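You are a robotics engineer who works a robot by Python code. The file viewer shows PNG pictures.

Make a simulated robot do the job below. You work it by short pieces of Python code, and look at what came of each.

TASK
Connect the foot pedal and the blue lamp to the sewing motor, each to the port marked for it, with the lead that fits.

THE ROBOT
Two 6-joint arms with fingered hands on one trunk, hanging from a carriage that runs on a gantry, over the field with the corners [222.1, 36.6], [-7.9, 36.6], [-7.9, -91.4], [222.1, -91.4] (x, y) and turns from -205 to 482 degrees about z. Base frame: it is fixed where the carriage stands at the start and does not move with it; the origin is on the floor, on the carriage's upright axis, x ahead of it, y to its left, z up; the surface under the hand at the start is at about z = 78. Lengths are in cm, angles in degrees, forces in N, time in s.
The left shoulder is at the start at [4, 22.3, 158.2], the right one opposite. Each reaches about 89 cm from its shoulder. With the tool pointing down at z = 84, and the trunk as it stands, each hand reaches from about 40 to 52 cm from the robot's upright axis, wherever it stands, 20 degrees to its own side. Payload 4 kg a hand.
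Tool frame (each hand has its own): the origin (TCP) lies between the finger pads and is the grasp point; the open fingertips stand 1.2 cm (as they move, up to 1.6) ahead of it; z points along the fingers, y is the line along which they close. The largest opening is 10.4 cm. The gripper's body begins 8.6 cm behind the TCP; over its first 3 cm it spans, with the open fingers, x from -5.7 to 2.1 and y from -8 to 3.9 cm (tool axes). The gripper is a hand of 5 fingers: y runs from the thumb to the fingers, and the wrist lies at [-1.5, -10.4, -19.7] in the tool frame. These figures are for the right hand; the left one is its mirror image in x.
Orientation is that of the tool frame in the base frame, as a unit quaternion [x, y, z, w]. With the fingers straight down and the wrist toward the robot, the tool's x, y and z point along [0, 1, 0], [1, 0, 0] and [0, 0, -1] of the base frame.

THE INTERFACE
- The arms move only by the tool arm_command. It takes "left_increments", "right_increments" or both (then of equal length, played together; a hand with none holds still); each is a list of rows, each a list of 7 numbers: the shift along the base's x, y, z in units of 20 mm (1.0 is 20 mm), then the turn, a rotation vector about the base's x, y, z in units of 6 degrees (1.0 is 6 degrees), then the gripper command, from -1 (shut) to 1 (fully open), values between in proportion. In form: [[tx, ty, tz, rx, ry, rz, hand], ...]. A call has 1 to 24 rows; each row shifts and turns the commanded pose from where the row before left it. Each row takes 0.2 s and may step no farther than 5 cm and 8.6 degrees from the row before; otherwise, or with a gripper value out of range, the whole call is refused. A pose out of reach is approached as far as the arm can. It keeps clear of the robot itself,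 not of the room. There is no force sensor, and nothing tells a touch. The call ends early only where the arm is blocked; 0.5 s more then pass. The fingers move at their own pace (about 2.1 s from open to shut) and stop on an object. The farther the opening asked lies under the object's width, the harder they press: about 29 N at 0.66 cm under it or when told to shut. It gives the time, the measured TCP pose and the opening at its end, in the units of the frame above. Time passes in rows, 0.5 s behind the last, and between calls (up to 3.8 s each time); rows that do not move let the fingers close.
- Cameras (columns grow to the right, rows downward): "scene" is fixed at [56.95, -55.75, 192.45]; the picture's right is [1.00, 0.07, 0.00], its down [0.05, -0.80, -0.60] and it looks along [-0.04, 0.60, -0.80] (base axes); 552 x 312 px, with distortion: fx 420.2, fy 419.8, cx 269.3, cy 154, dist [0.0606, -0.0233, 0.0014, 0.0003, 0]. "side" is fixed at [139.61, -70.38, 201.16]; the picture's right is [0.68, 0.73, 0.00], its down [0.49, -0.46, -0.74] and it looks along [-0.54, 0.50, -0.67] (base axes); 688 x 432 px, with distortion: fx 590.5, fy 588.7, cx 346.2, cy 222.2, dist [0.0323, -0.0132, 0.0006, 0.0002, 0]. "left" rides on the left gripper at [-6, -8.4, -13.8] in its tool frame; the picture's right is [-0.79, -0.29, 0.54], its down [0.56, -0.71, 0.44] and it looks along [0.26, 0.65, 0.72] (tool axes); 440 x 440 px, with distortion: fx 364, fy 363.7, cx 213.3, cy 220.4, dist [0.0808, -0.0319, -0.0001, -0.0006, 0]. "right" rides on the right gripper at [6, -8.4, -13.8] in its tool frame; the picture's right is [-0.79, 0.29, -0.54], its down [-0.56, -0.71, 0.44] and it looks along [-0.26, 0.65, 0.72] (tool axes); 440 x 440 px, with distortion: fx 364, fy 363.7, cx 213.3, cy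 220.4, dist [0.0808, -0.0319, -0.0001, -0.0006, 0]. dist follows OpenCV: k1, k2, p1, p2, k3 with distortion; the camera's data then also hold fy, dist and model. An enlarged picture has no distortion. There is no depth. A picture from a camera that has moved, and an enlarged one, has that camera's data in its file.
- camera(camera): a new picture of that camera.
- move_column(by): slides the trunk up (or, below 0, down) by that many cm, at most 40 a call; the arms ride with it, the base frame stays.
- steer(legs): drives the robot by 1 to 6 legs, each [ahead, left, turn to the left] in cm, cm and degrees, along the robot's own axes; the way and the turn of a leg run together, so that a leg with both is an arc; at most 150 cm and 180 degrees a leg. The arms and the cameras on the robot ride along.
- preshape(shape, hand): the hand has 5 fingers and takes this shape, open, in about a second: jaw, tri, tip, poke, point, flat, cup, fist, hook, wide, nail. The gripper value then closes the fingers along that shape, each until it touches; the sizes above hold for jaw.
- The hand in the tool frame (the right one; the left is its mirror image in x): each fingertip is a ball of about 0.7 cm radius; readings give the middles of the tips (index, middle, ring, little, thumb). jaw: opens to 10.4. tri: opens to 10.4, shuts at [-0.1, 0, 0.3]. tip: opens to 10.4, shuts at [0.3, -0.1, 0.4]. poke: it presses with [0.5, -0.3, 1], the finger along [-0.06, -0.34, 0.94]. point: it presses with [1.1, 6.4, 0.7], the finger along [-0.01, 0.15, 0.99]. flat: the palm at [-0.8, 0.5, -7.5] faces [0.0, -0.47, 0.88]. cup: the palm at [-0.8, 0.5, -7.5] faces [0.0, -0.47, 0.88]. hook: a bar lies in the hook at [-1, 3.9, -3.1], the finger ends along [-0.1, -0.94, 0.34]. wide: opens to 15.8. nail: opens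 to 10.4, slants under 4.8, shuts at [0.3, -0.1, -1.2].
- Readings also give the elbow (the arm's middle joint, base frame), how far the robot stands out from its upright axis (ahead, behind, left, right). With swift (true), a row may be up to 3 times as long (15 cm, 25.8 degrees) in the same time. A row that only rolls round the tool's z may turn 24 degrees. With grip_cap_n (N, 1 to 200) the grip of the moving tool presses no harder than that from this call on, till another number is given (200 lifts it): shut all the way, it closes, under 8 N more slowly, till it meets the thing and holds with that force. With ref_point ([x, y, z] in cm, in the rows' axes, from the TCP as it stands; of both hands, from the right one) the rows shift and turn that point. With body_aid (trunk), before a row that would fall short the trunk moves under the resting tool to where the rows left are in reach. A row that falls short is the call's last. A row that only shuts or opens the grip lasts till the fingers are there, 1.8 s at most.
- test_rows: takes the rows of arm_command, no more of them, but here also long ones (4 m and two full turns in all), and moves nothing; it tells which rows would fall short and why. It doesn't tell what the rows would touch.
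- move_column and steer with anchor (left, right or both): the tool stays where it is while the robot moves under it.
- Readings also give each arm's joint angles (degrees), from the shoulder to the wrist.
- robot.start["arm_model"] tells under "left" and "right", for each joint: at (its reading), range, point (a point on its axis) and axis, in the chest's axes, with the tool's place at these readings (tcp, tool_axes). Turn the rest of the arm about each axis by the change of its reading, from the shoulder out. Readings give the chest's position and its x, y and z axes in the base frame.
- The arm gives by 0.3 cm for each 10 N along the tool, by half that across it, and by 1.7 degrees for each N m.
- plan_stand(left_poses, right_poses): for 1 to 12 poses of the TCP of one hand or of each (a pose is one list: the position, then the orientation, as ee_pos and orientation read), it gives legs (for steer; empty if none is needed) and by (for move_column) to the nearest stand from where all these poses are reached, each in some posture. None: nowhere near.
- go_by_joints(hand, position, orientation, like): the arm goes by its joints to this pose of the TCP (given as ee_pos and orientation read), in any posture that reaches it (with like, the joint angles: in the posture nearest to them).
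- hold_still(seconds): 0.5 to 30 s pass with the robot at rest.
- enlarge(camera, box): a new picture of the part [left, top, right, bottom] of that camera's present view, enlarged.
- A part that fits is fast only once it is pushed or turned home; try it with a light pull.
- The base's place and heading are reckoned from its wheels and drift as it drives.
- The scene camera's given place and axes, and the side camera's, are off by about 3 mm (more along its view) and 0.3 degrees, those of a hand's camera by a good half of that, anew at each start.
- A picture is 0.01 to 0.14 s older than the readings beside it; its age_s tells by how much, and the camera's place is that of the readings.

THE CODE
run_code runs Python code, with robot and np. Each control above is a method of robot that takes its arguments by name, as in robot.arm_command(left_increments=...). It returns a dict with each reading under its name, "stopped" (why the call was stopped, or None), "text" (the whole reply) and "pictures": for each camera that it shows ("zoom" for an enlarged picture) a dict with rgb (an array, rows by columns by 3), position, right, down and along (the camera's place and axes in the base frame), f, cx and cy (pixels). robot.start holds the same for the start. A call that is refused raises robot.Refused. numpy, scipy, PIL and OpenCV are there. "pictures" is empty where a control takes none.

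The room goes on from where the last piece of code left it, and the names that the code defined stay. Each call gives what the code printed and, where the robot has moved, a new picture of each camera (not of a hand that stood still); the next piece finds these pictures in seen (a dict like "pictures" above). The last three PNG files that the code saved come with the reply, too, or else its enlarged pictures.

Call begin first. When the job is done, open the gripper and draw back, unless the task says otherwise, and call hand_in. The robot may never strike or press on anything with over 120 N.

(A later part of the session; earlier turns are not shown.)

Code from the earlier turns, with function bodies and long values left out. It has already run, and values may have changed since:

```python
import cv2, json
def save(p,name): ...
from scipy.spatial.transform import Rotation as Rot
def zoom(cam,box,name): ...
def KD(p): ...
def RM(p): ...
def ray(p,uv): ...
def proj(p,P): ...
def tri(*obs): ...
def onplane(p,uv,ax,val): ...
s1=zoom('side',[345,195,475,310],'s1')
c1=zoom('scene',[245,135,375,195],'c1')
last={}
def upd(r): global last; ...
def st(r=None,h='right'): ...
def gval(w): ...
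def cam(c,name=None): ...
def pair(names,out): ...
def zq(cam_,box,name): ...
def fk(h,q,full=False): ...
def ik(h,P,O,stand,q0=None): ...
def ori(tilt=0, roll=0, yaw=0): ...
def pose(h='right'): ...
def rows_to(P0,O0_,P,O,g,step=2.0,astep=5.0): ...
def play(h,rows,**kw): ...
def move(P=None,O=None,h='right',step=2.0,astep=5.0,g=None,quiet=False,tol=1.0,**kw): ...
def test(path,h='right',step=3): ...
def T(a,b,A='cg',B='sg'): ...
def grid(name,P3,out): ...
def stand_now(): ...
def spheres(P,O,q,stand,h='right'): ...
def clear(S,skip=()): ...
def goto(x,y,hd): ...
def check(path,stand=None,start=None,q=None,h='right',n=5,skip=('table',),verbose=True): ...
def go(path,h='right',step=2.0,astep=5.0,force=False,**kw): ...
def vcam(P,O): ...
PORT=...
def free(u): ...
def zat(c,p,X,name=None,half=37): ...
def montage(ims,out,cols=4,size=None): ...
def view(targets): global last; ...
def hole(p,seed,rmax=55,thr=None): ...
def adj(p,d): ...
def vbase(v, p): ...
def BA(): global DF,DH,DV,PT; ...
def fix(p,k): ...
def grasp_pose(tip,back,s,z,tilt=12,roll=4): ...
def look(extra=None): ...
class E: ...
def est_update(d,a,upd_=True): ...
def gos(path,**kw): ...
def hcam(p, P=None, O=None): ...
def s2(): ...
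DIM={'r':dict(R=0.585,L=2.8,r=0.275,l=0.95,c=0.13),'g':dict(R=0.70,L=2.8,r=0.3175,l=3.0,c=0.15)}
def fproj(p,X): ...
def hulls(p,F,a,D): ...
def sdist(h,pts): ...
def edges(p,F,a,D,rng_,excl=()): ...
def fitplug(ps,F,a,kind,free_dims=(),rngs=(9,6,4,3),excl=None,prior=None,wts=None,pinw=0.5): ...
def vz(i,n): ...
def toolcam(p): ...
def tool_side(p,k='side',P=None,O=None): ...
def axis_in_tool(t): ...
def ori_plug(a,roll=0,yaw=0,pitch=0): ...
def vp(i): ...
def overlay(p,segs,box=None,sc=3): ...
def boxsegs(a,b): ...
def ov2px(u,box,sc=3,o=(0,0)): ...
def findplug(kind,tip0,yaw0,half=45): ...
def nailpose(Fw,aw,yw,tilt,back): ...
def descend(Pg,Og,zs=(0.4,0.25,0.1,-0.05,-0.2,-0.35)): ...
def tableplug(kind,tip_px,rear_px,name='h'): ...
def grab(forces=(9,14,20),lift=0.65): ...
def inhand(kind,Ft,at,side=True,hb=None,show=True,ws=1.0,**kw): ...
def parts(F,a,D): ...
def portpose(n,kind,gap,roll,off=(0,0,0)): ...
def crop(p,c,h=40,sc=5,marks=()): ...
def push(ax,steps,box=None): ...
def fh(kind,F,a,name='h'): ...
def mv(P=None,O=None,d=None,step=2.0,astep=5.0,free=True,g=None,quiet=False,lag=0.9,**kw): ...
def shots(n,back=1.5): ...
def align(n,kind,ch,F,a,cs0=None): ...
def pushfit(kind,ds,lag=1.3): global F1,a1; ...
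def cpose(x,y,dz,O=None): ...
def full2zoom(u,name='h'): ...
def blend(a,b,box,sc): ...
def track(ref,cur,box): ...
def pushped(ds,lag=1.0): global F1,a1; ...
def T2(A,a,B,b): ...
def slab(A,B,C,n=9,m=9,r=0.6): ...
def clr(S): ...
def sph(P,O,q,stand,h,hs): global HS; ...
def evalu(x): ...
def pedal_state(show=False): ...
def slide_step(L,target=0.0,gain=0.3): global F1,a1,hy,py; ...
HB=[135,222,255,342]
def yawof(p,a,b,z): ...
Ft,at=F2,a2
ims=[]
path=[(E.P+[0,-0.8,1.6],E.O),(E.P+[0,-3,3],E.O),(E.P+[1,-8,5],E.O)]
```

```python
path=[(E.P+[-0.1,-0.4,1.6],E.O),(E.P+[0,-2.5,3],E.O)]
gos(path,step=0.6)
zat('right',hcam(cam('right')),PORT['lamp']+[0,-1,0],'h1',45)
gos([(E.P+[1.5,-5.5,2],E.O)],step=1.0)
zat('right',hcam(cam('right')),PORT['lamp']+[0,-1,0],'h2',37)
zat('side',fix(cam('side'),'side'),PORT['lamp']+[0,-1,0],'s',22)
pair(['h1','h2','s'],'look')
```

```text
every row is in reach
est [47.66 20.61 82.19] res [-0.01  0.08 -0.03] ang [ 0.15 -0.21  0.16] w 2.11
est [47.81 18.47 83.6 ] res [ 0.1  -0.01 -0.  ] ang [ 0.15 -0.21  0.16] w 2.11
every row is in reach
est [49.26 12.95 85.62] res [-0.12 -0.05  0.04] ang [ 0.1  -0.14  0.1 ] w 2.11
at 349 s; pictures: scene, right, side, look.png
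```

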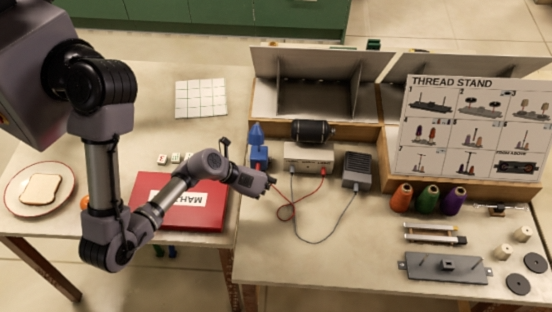

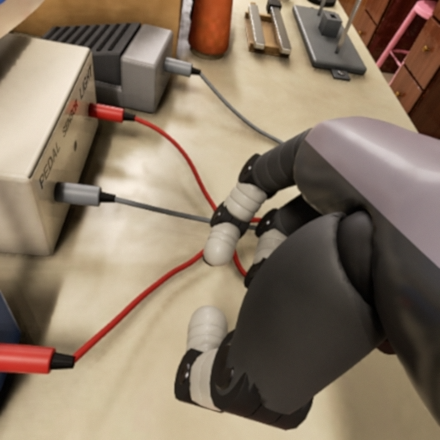

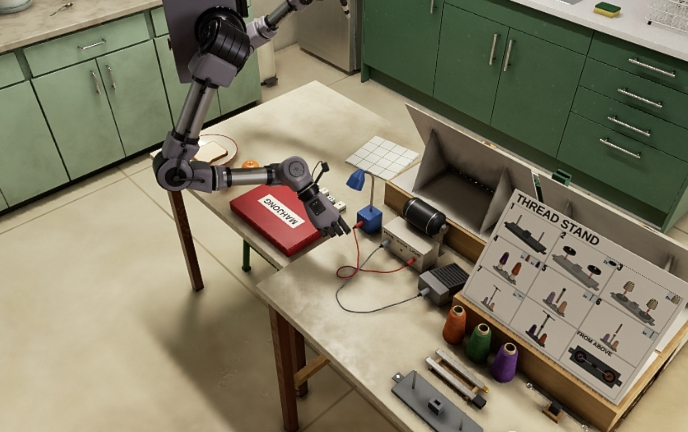

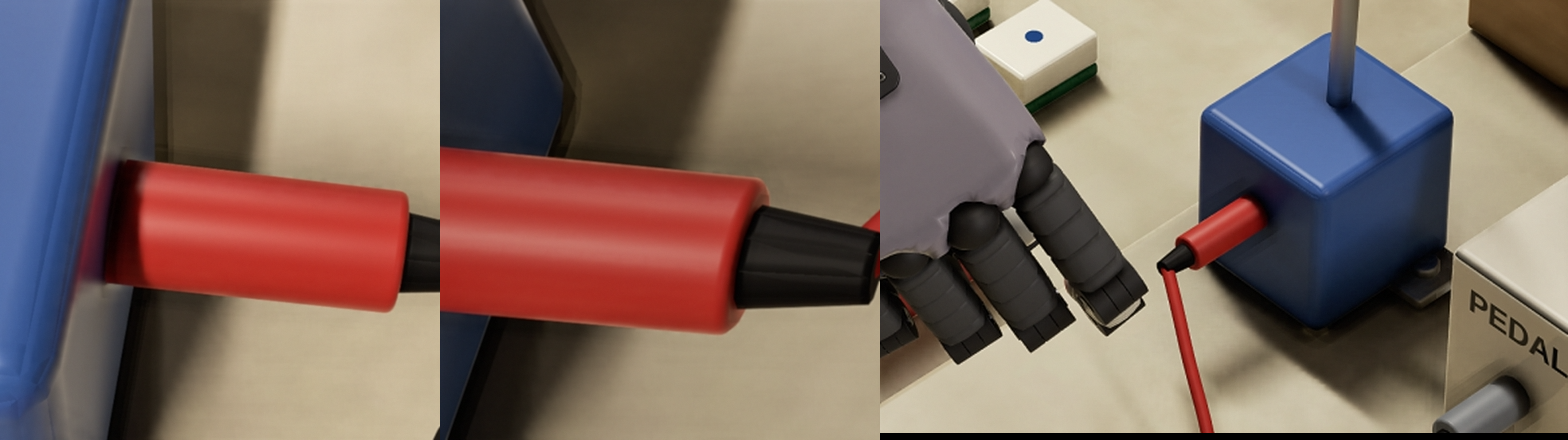

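```python
hc=hcam(cam('right'));print(hc['position'])
ims=[]
for n in ('PEDAL','LIGHT','pedal'): ims.append(zat('right',hc,PORT[n]+[0,-1,0],'h1',37)['rgb'])
montage(ims,'a',3)
sc=fix(cam('side'),'side');ims=[]
for n in ('lamp','PEDAL','LIGHT','pedal'):
    z=zat('side',sc,PORT[n]+[0,-1,0],'s_'+n,18);ims.append(z['rgb'])
montage(ims,'b',2)
```

```text
[ 40.7   15.18 100.38]
at 349 s; pictures: a.png, b.png
```

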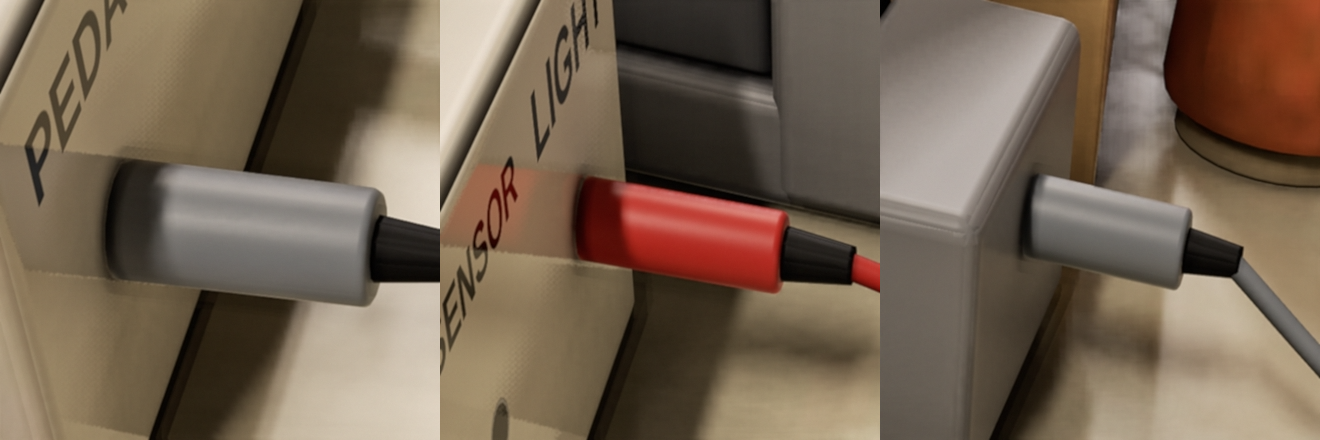

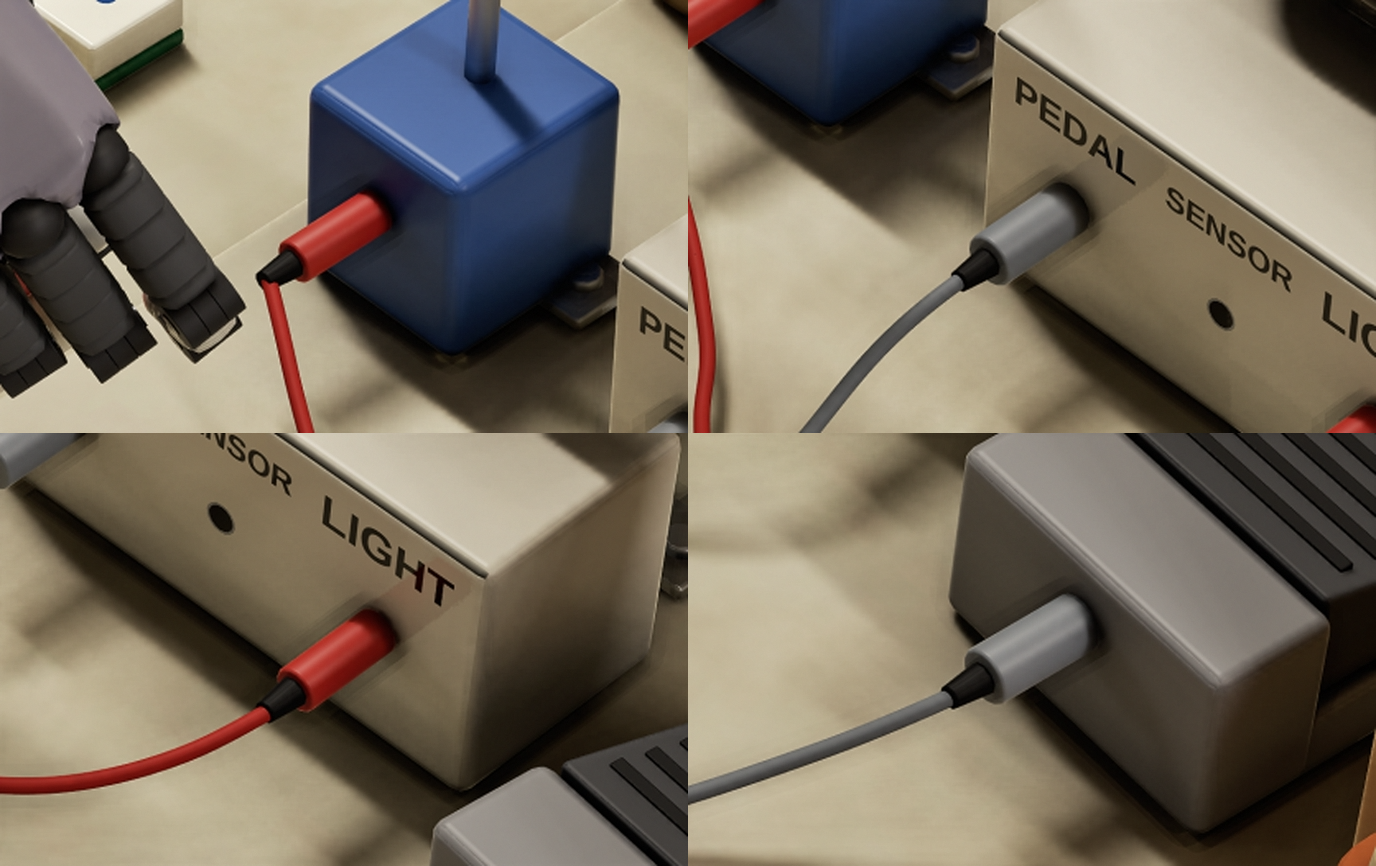

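```python
Oi=ori_plug(at,-8,0)
co=lambda O:O@np.array([6,-8.4,-13.8])
path=[(np.array([53,5,88.]),E.O),(np.array([64,4,93.]),Oi),(np.array([72,18.0,108.])-co(Oi),Oi)]
check(path);print(co(Oi));print(test(path))
```

```text
[53.  5. 88.] q [-56.  40.   0. 119. -28. -57. 138.] e 0.0 margin 10 minq2 17 min|q6| 57 [('lamp', (4.9, 0)), ('mahj', (7.3, 14)), ('lbase', (10.6, 14))]
[64.  4. 93.] q [-59.  77.   0. 112.   1. -53. 156.] e 5.94 margin 0 minq2 57 min|q6| 53 [('lamp', (9.3, 0)), ('mahj', (13.1, 14)), ('greyplug', (15.8, 15))]
[76.51 16.07 91.48] q [-66. 108.   0.  89.  22. -19. 168.] e 4.45 margin 0 minq2 79 min|q6| 19 [('card', (7.4, 8)), ('pedal', (7.8, 15)), ('pl2', (8.6, 8))]
[-4.51  1.93 16.52]
right hand would fall short: row 6, 7, 8, 9 (row 6: joint 1 at its end (1 is at the shoulder); short by 1.6 cm and 2.0 degrees; another posture of the arm reaches the last pose; with body_aid the robot looks for a place from which the rows are in reach)
right hand would fall short: row 6, 7, 8, 9 (row 6: joint 1 at its end (1 is at the shoulder); short by 1.6 cm and 2.0 degrees; another posture of the arm reaches the last pose; with body_aid the robot looks for a place from which the rows are in reach)
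right fingertips at the last pose, as now bent (base frame): [[78.4, 15.8, 92.5], [76.4, 13.4, 95.5], [75.6, 11.7, 95.8], [75.0, 10.1, 95.9], [75.0, 16.1, 93.1]]
at 349 s; pictures: scene, side
```

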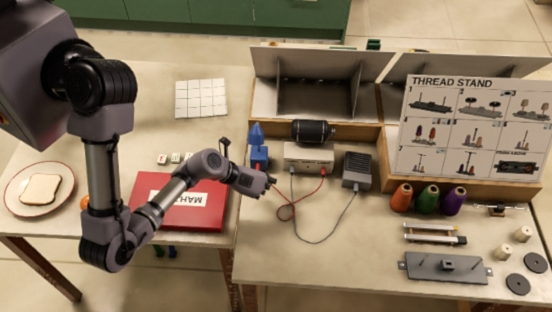

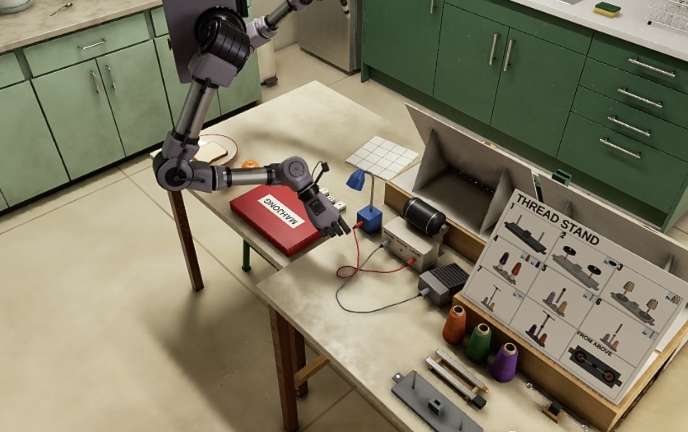

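```python
O5=Rot.from_euler('z',-8,degrees=True).as_matrix()@E.O
path=[(np.array([52,7,86.5]),O5)]
check(path)
X,Y,H,Zc=stand_now()
gos(path,step=1.2,astep=3)
q=last['right_joint angles']
for dz in (4,8,12,16,20,24):
    print(dz,sorted(clear(spheres(E.P+[0,0,dz],E.O,q,(X,Y,H,Zc+dz),'right'),('table',)).items(),key=lambda x:x[1])[:2])
print(last['trunk travel left (down, up)'])
```

```text
[52.   7.  86.5] q [-45.  25.   0. 118. -30. -63. 127.] e 0.0 margin 21 minq2 15 min|q6| 59 [('lamp', (4.6, 0)), ('mahj', (7.0, 14)), ('lbase', (10.0, 14))]
every row is in reach
est [52.01  6.99 86.59] res [ 0.02 -0.02  0.15] ang [-0.01  0.12 -0.17] w 2.11
4 [('lamp', (7.9, 0)), ('mahj', (12.2, 14))]
8 [('lamp', (8.1, 14)), ('mahj', (15.8, 14))]
12 [('lamp', (8.4, 14)), ('mahj', (19.6, 14))]
16 [('lamp', (9.9, 14)), ('mahj', (23.4, 14))]
20 [('lamp', (12.2, 14)), ('motor', (26.8, 15))]
24 [('lamp', (15.2, 14)), ('motor', (29.3, 15))]
[-53.3, 26.7]
at 350 s; pictures: scene, right, side
```

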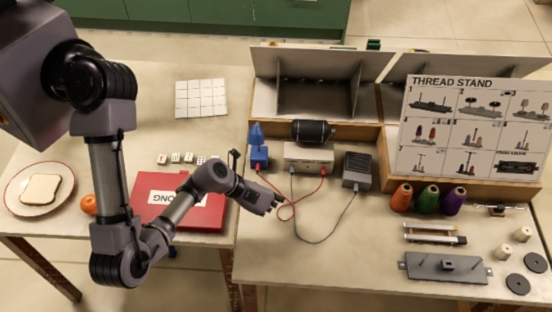

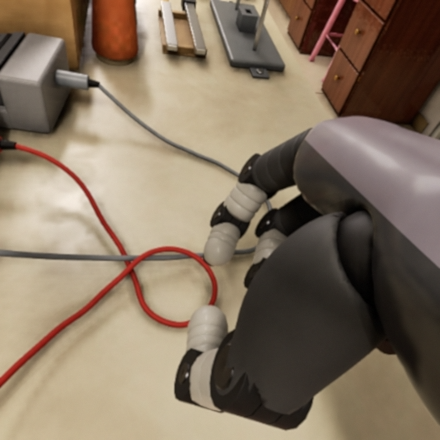

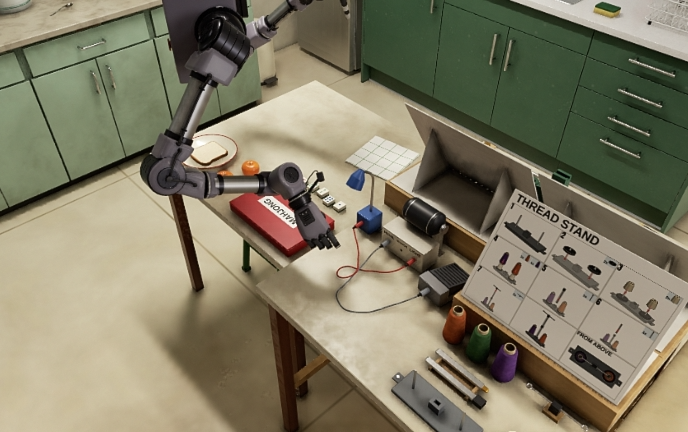

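```python
r=upd(robot.move_column(by=22));print(r['stopped']);upd(robot.hold_still(seconds=0.5));E.P,E.O=pose();print(E.P,stand_now())
path=[(np.array([52,21.3,108.5])-co(E.O)*[0,1,0],E.O)]
check(path);gos(path,step=1.5)
hc=hcam(cam('right'));print(hc['position'])
ims=[zat('right',hc,PORT['pedal']+[0,-0.7,0],'h1',25)['rgb']]
mv(d=[0,1.1,0]);hc=hcam(cam('right'));print(hc['position'])
for n in ('PEDAL','LIGHT'): ims.append(zat('right',hc,PORT[n]+[0,-0.7,0],'h1',25)['rgb'])
montage(ims,'a',3)
```

```text
None
[ 51.82   6.97 108.54] (-0.18, 7.0, np.float64(61.7846143079841), 157.83)
[ 52.    17.91 108.5 ] q [-24.   8.   0. 112. -35. -68. 107.] e 0.0 margin 26 minq2 8 min|q6| 65 [('lamp', (7.8, 14)), ('motor', (20.9, 15)), ('mbox', (24.4, 15))]
every row is in reach
est [ 52.04  17.85 108.47] res [ 0.07 -0.09 -0.04] ang [-0.07 -0.05 -0.12] w 2.11
[ 43.91  21.29 123.24]
est [ 52.06  18.98 108.49] res [0.05 0.08 0.05] ang [0.04 0.03 0.06] w 2.11
[ 43.93  22.42 123.26]
at 357 s; pictures: scene, right, left, side, a.png
```

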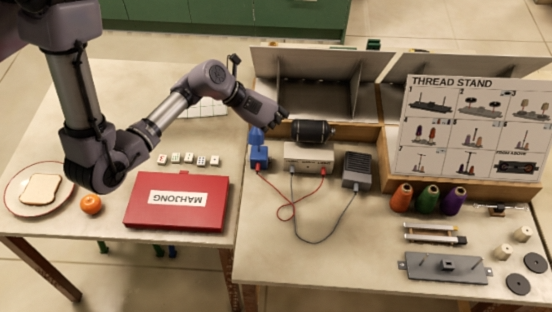

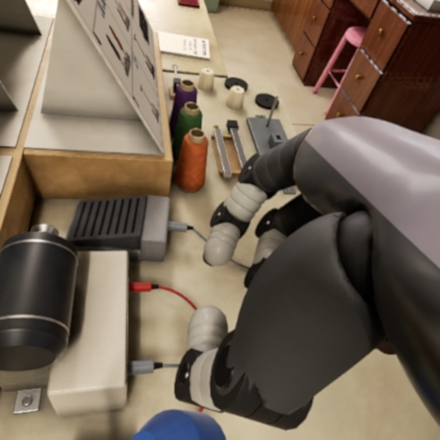

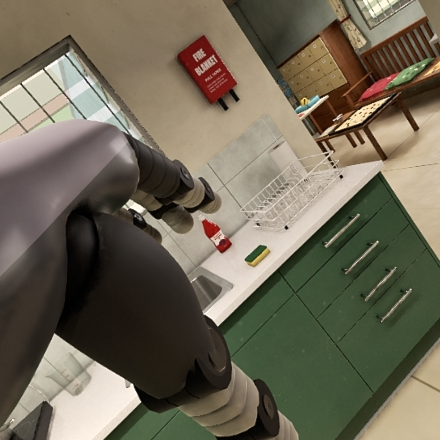

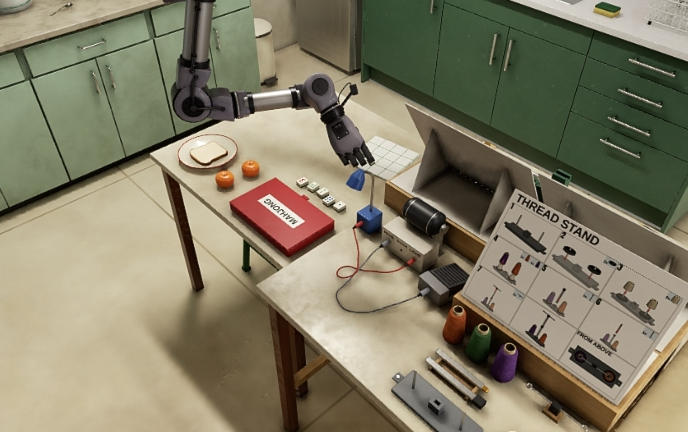

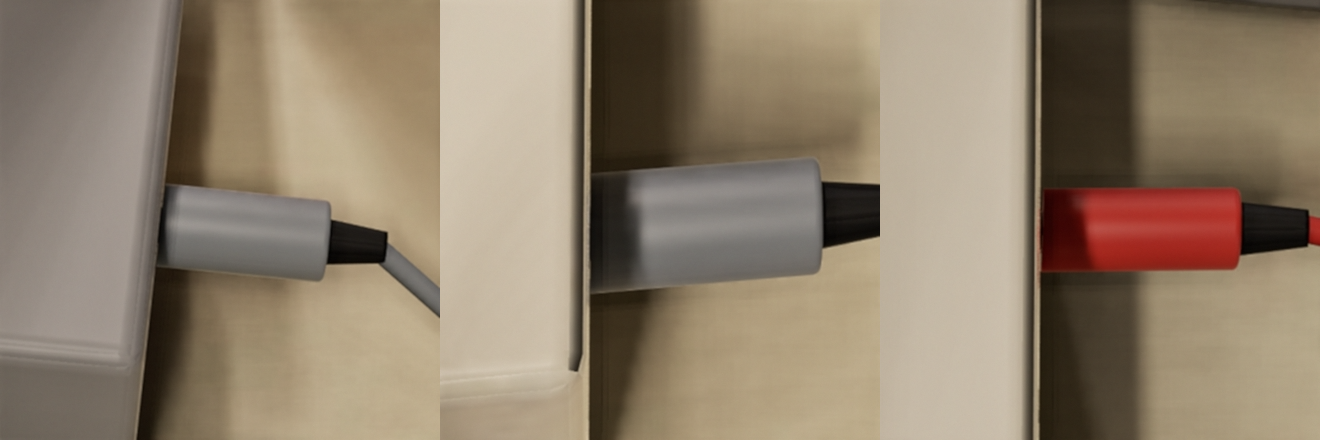

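```python
def boost(a,c,h=45,k=5,gain=1.8):
    a=np.asarray(a,float)[int(c[1]-h*1.4):int(c[1]+h*1.4),int(c[0]-h):int(c[0]+h)]
    a=np.clip((a/255)**0.7*255*gain/1.3,0,255).astype(np.uint8);return cv2.resize(a,None,fx=k,fy=k,interpolation=cv2.INTER_CUBIC)
montage([boost(ims[0],(170,226),55,4),boost(ims[1],(160,232),55,4),boost(ims[2],(170,230),55,4)],'a',3)
print(DIM)
```

```text
{'r': {'R': 0.592, 'L': 2.81, 'r': 0.268, 'l': 0.92, 'c': 0.13}, 'g': {'R': 0.7, 'L': 2.82, 'r': 0.317, 'l': 2.96, 'c': 0.15}}
at 357 s; pictures: a.png
```

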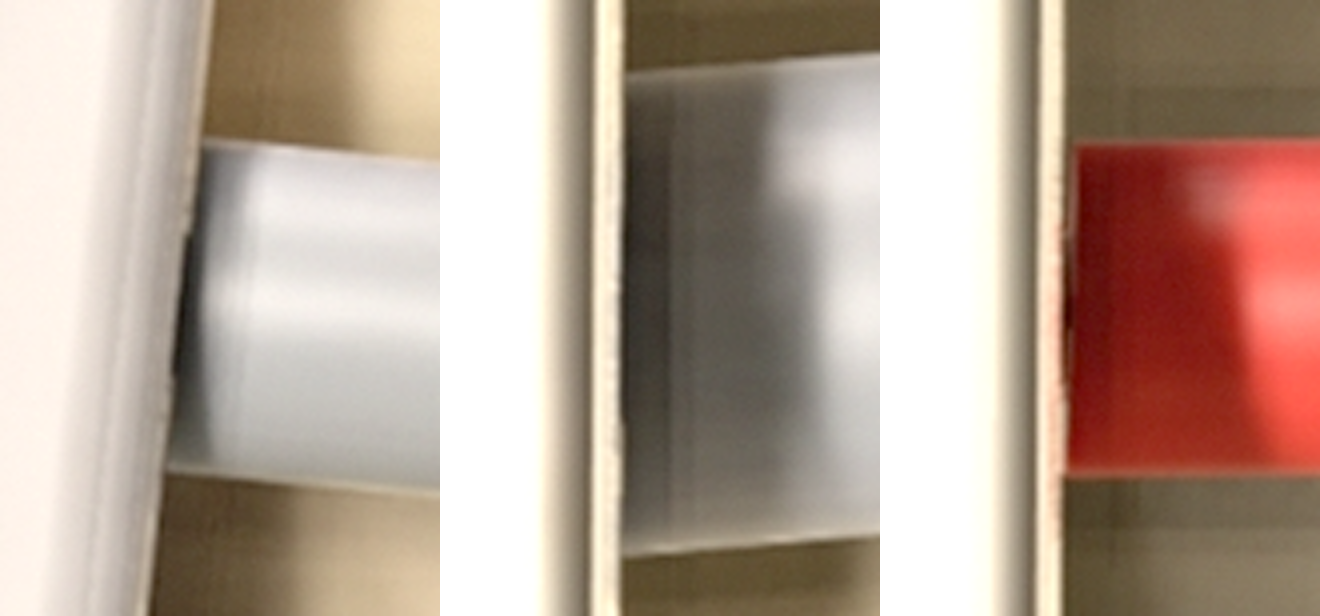

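```python
path=[(E.P+[0,-10,1],E.O)]
check(path);gos(path,step=2)
mv(g=1.0)
goto(-3,-12,62)
upd(robot.hold_still(seconds=5));E.P,E.O=pose();print(E.P,last['right_gripper_width'],last['left_ee_pos'])
sn=zq('side',[345,195,475,310],'s');cn=zq('scene',[245,135,375,195],'c')
g=lambda p:p['rgb'] if isinstance(p,dict) else p
montage([g(s1),sn['rgb']],'a',2);montage([g(c1),cn['rgb']],'b',2)
A=[robot.start['pictures'][k]['rgb'] for k in ('side','scene')];B=[robot.camera(camera=k)['pictures'][k]['rgb'] for k in ('side','scene')]
montage([A[0],B[0],A[1],B[1]],'c',2)
```

```text
[ 52.06   8.98 109.49] q [-41.  23.   0. 120. -29. -66. 122.] e 0.0 margin 24 minq2 9 min|q6| 66 [('lamp', (8.3, 14)), ('motor', (21.5, 15)), ('mbox', (24.8, 15))]
every row is in reach
est [ 52.06   9.04 109.54] res [-0.01  0.1   0.08] ang [ 0.08 -0.08  0.03] w 2.11
est [ 52.09   9.02 109.56] res [ 0.09 -0.04  0.06] ang [-0.17  0.09  0.02] w 9.71
 None [-3.23, -11.86, 61.7] [49.33, -9.76, 109.54] [-7.89, 53.18, 140.0]
[ 49.33  -9.81 109.54] 9.71 [-7.9, 53.14, 140.01]
at 373 s; pictures: scene, right, left, side, a.png, b.png, c.png
```

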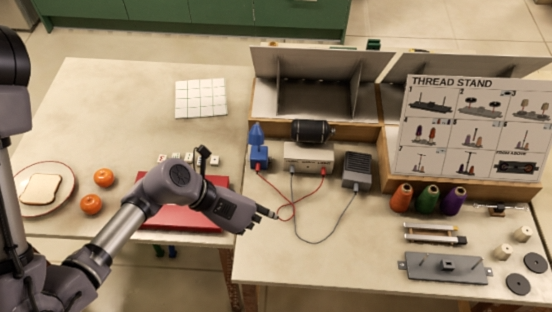

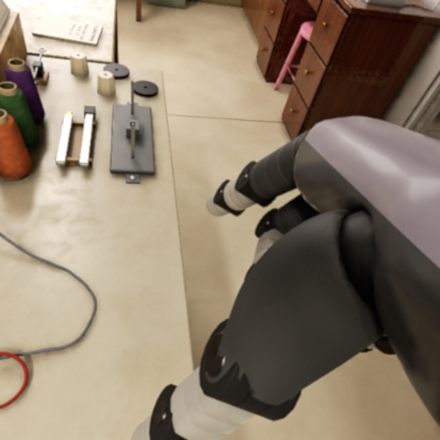

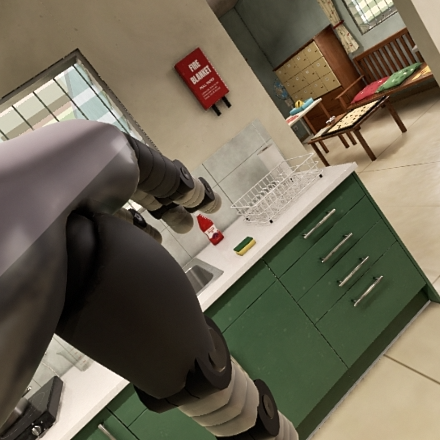

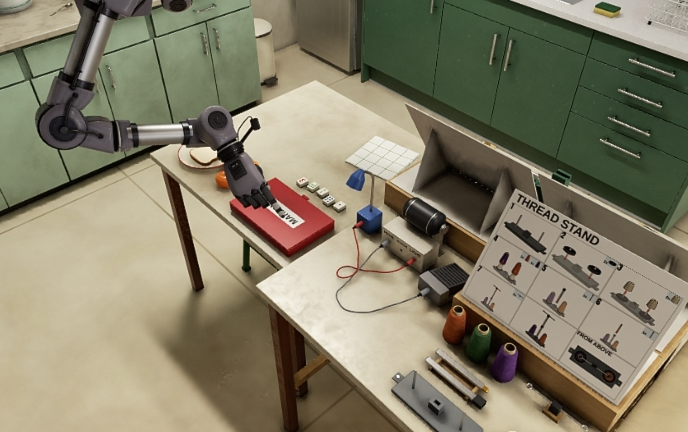

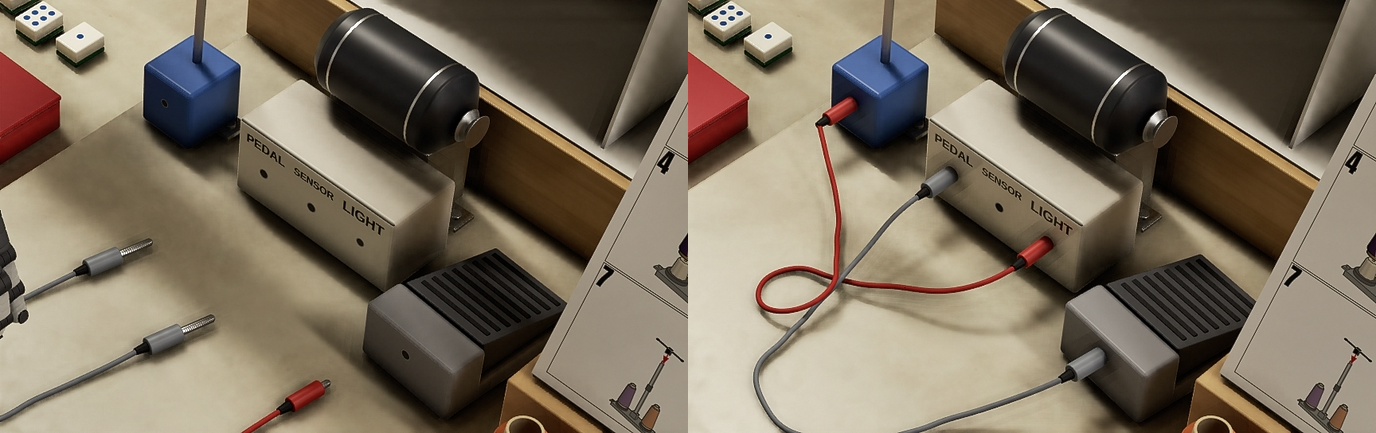

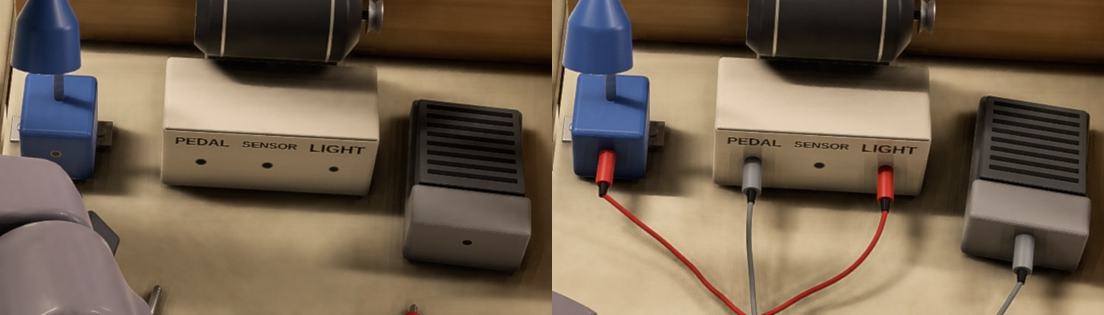

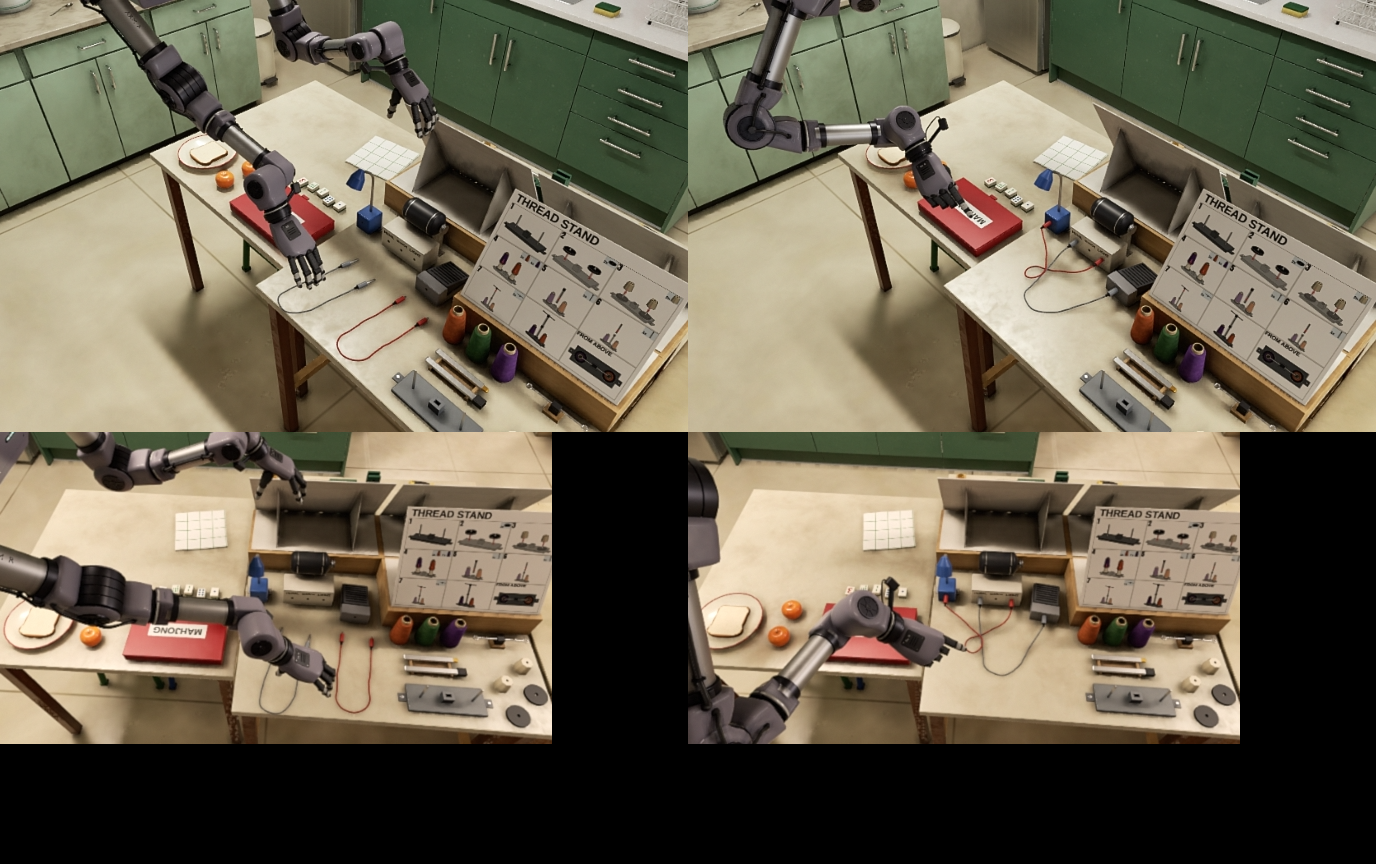

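Request:
hand_in()

```text
Handed in.
```

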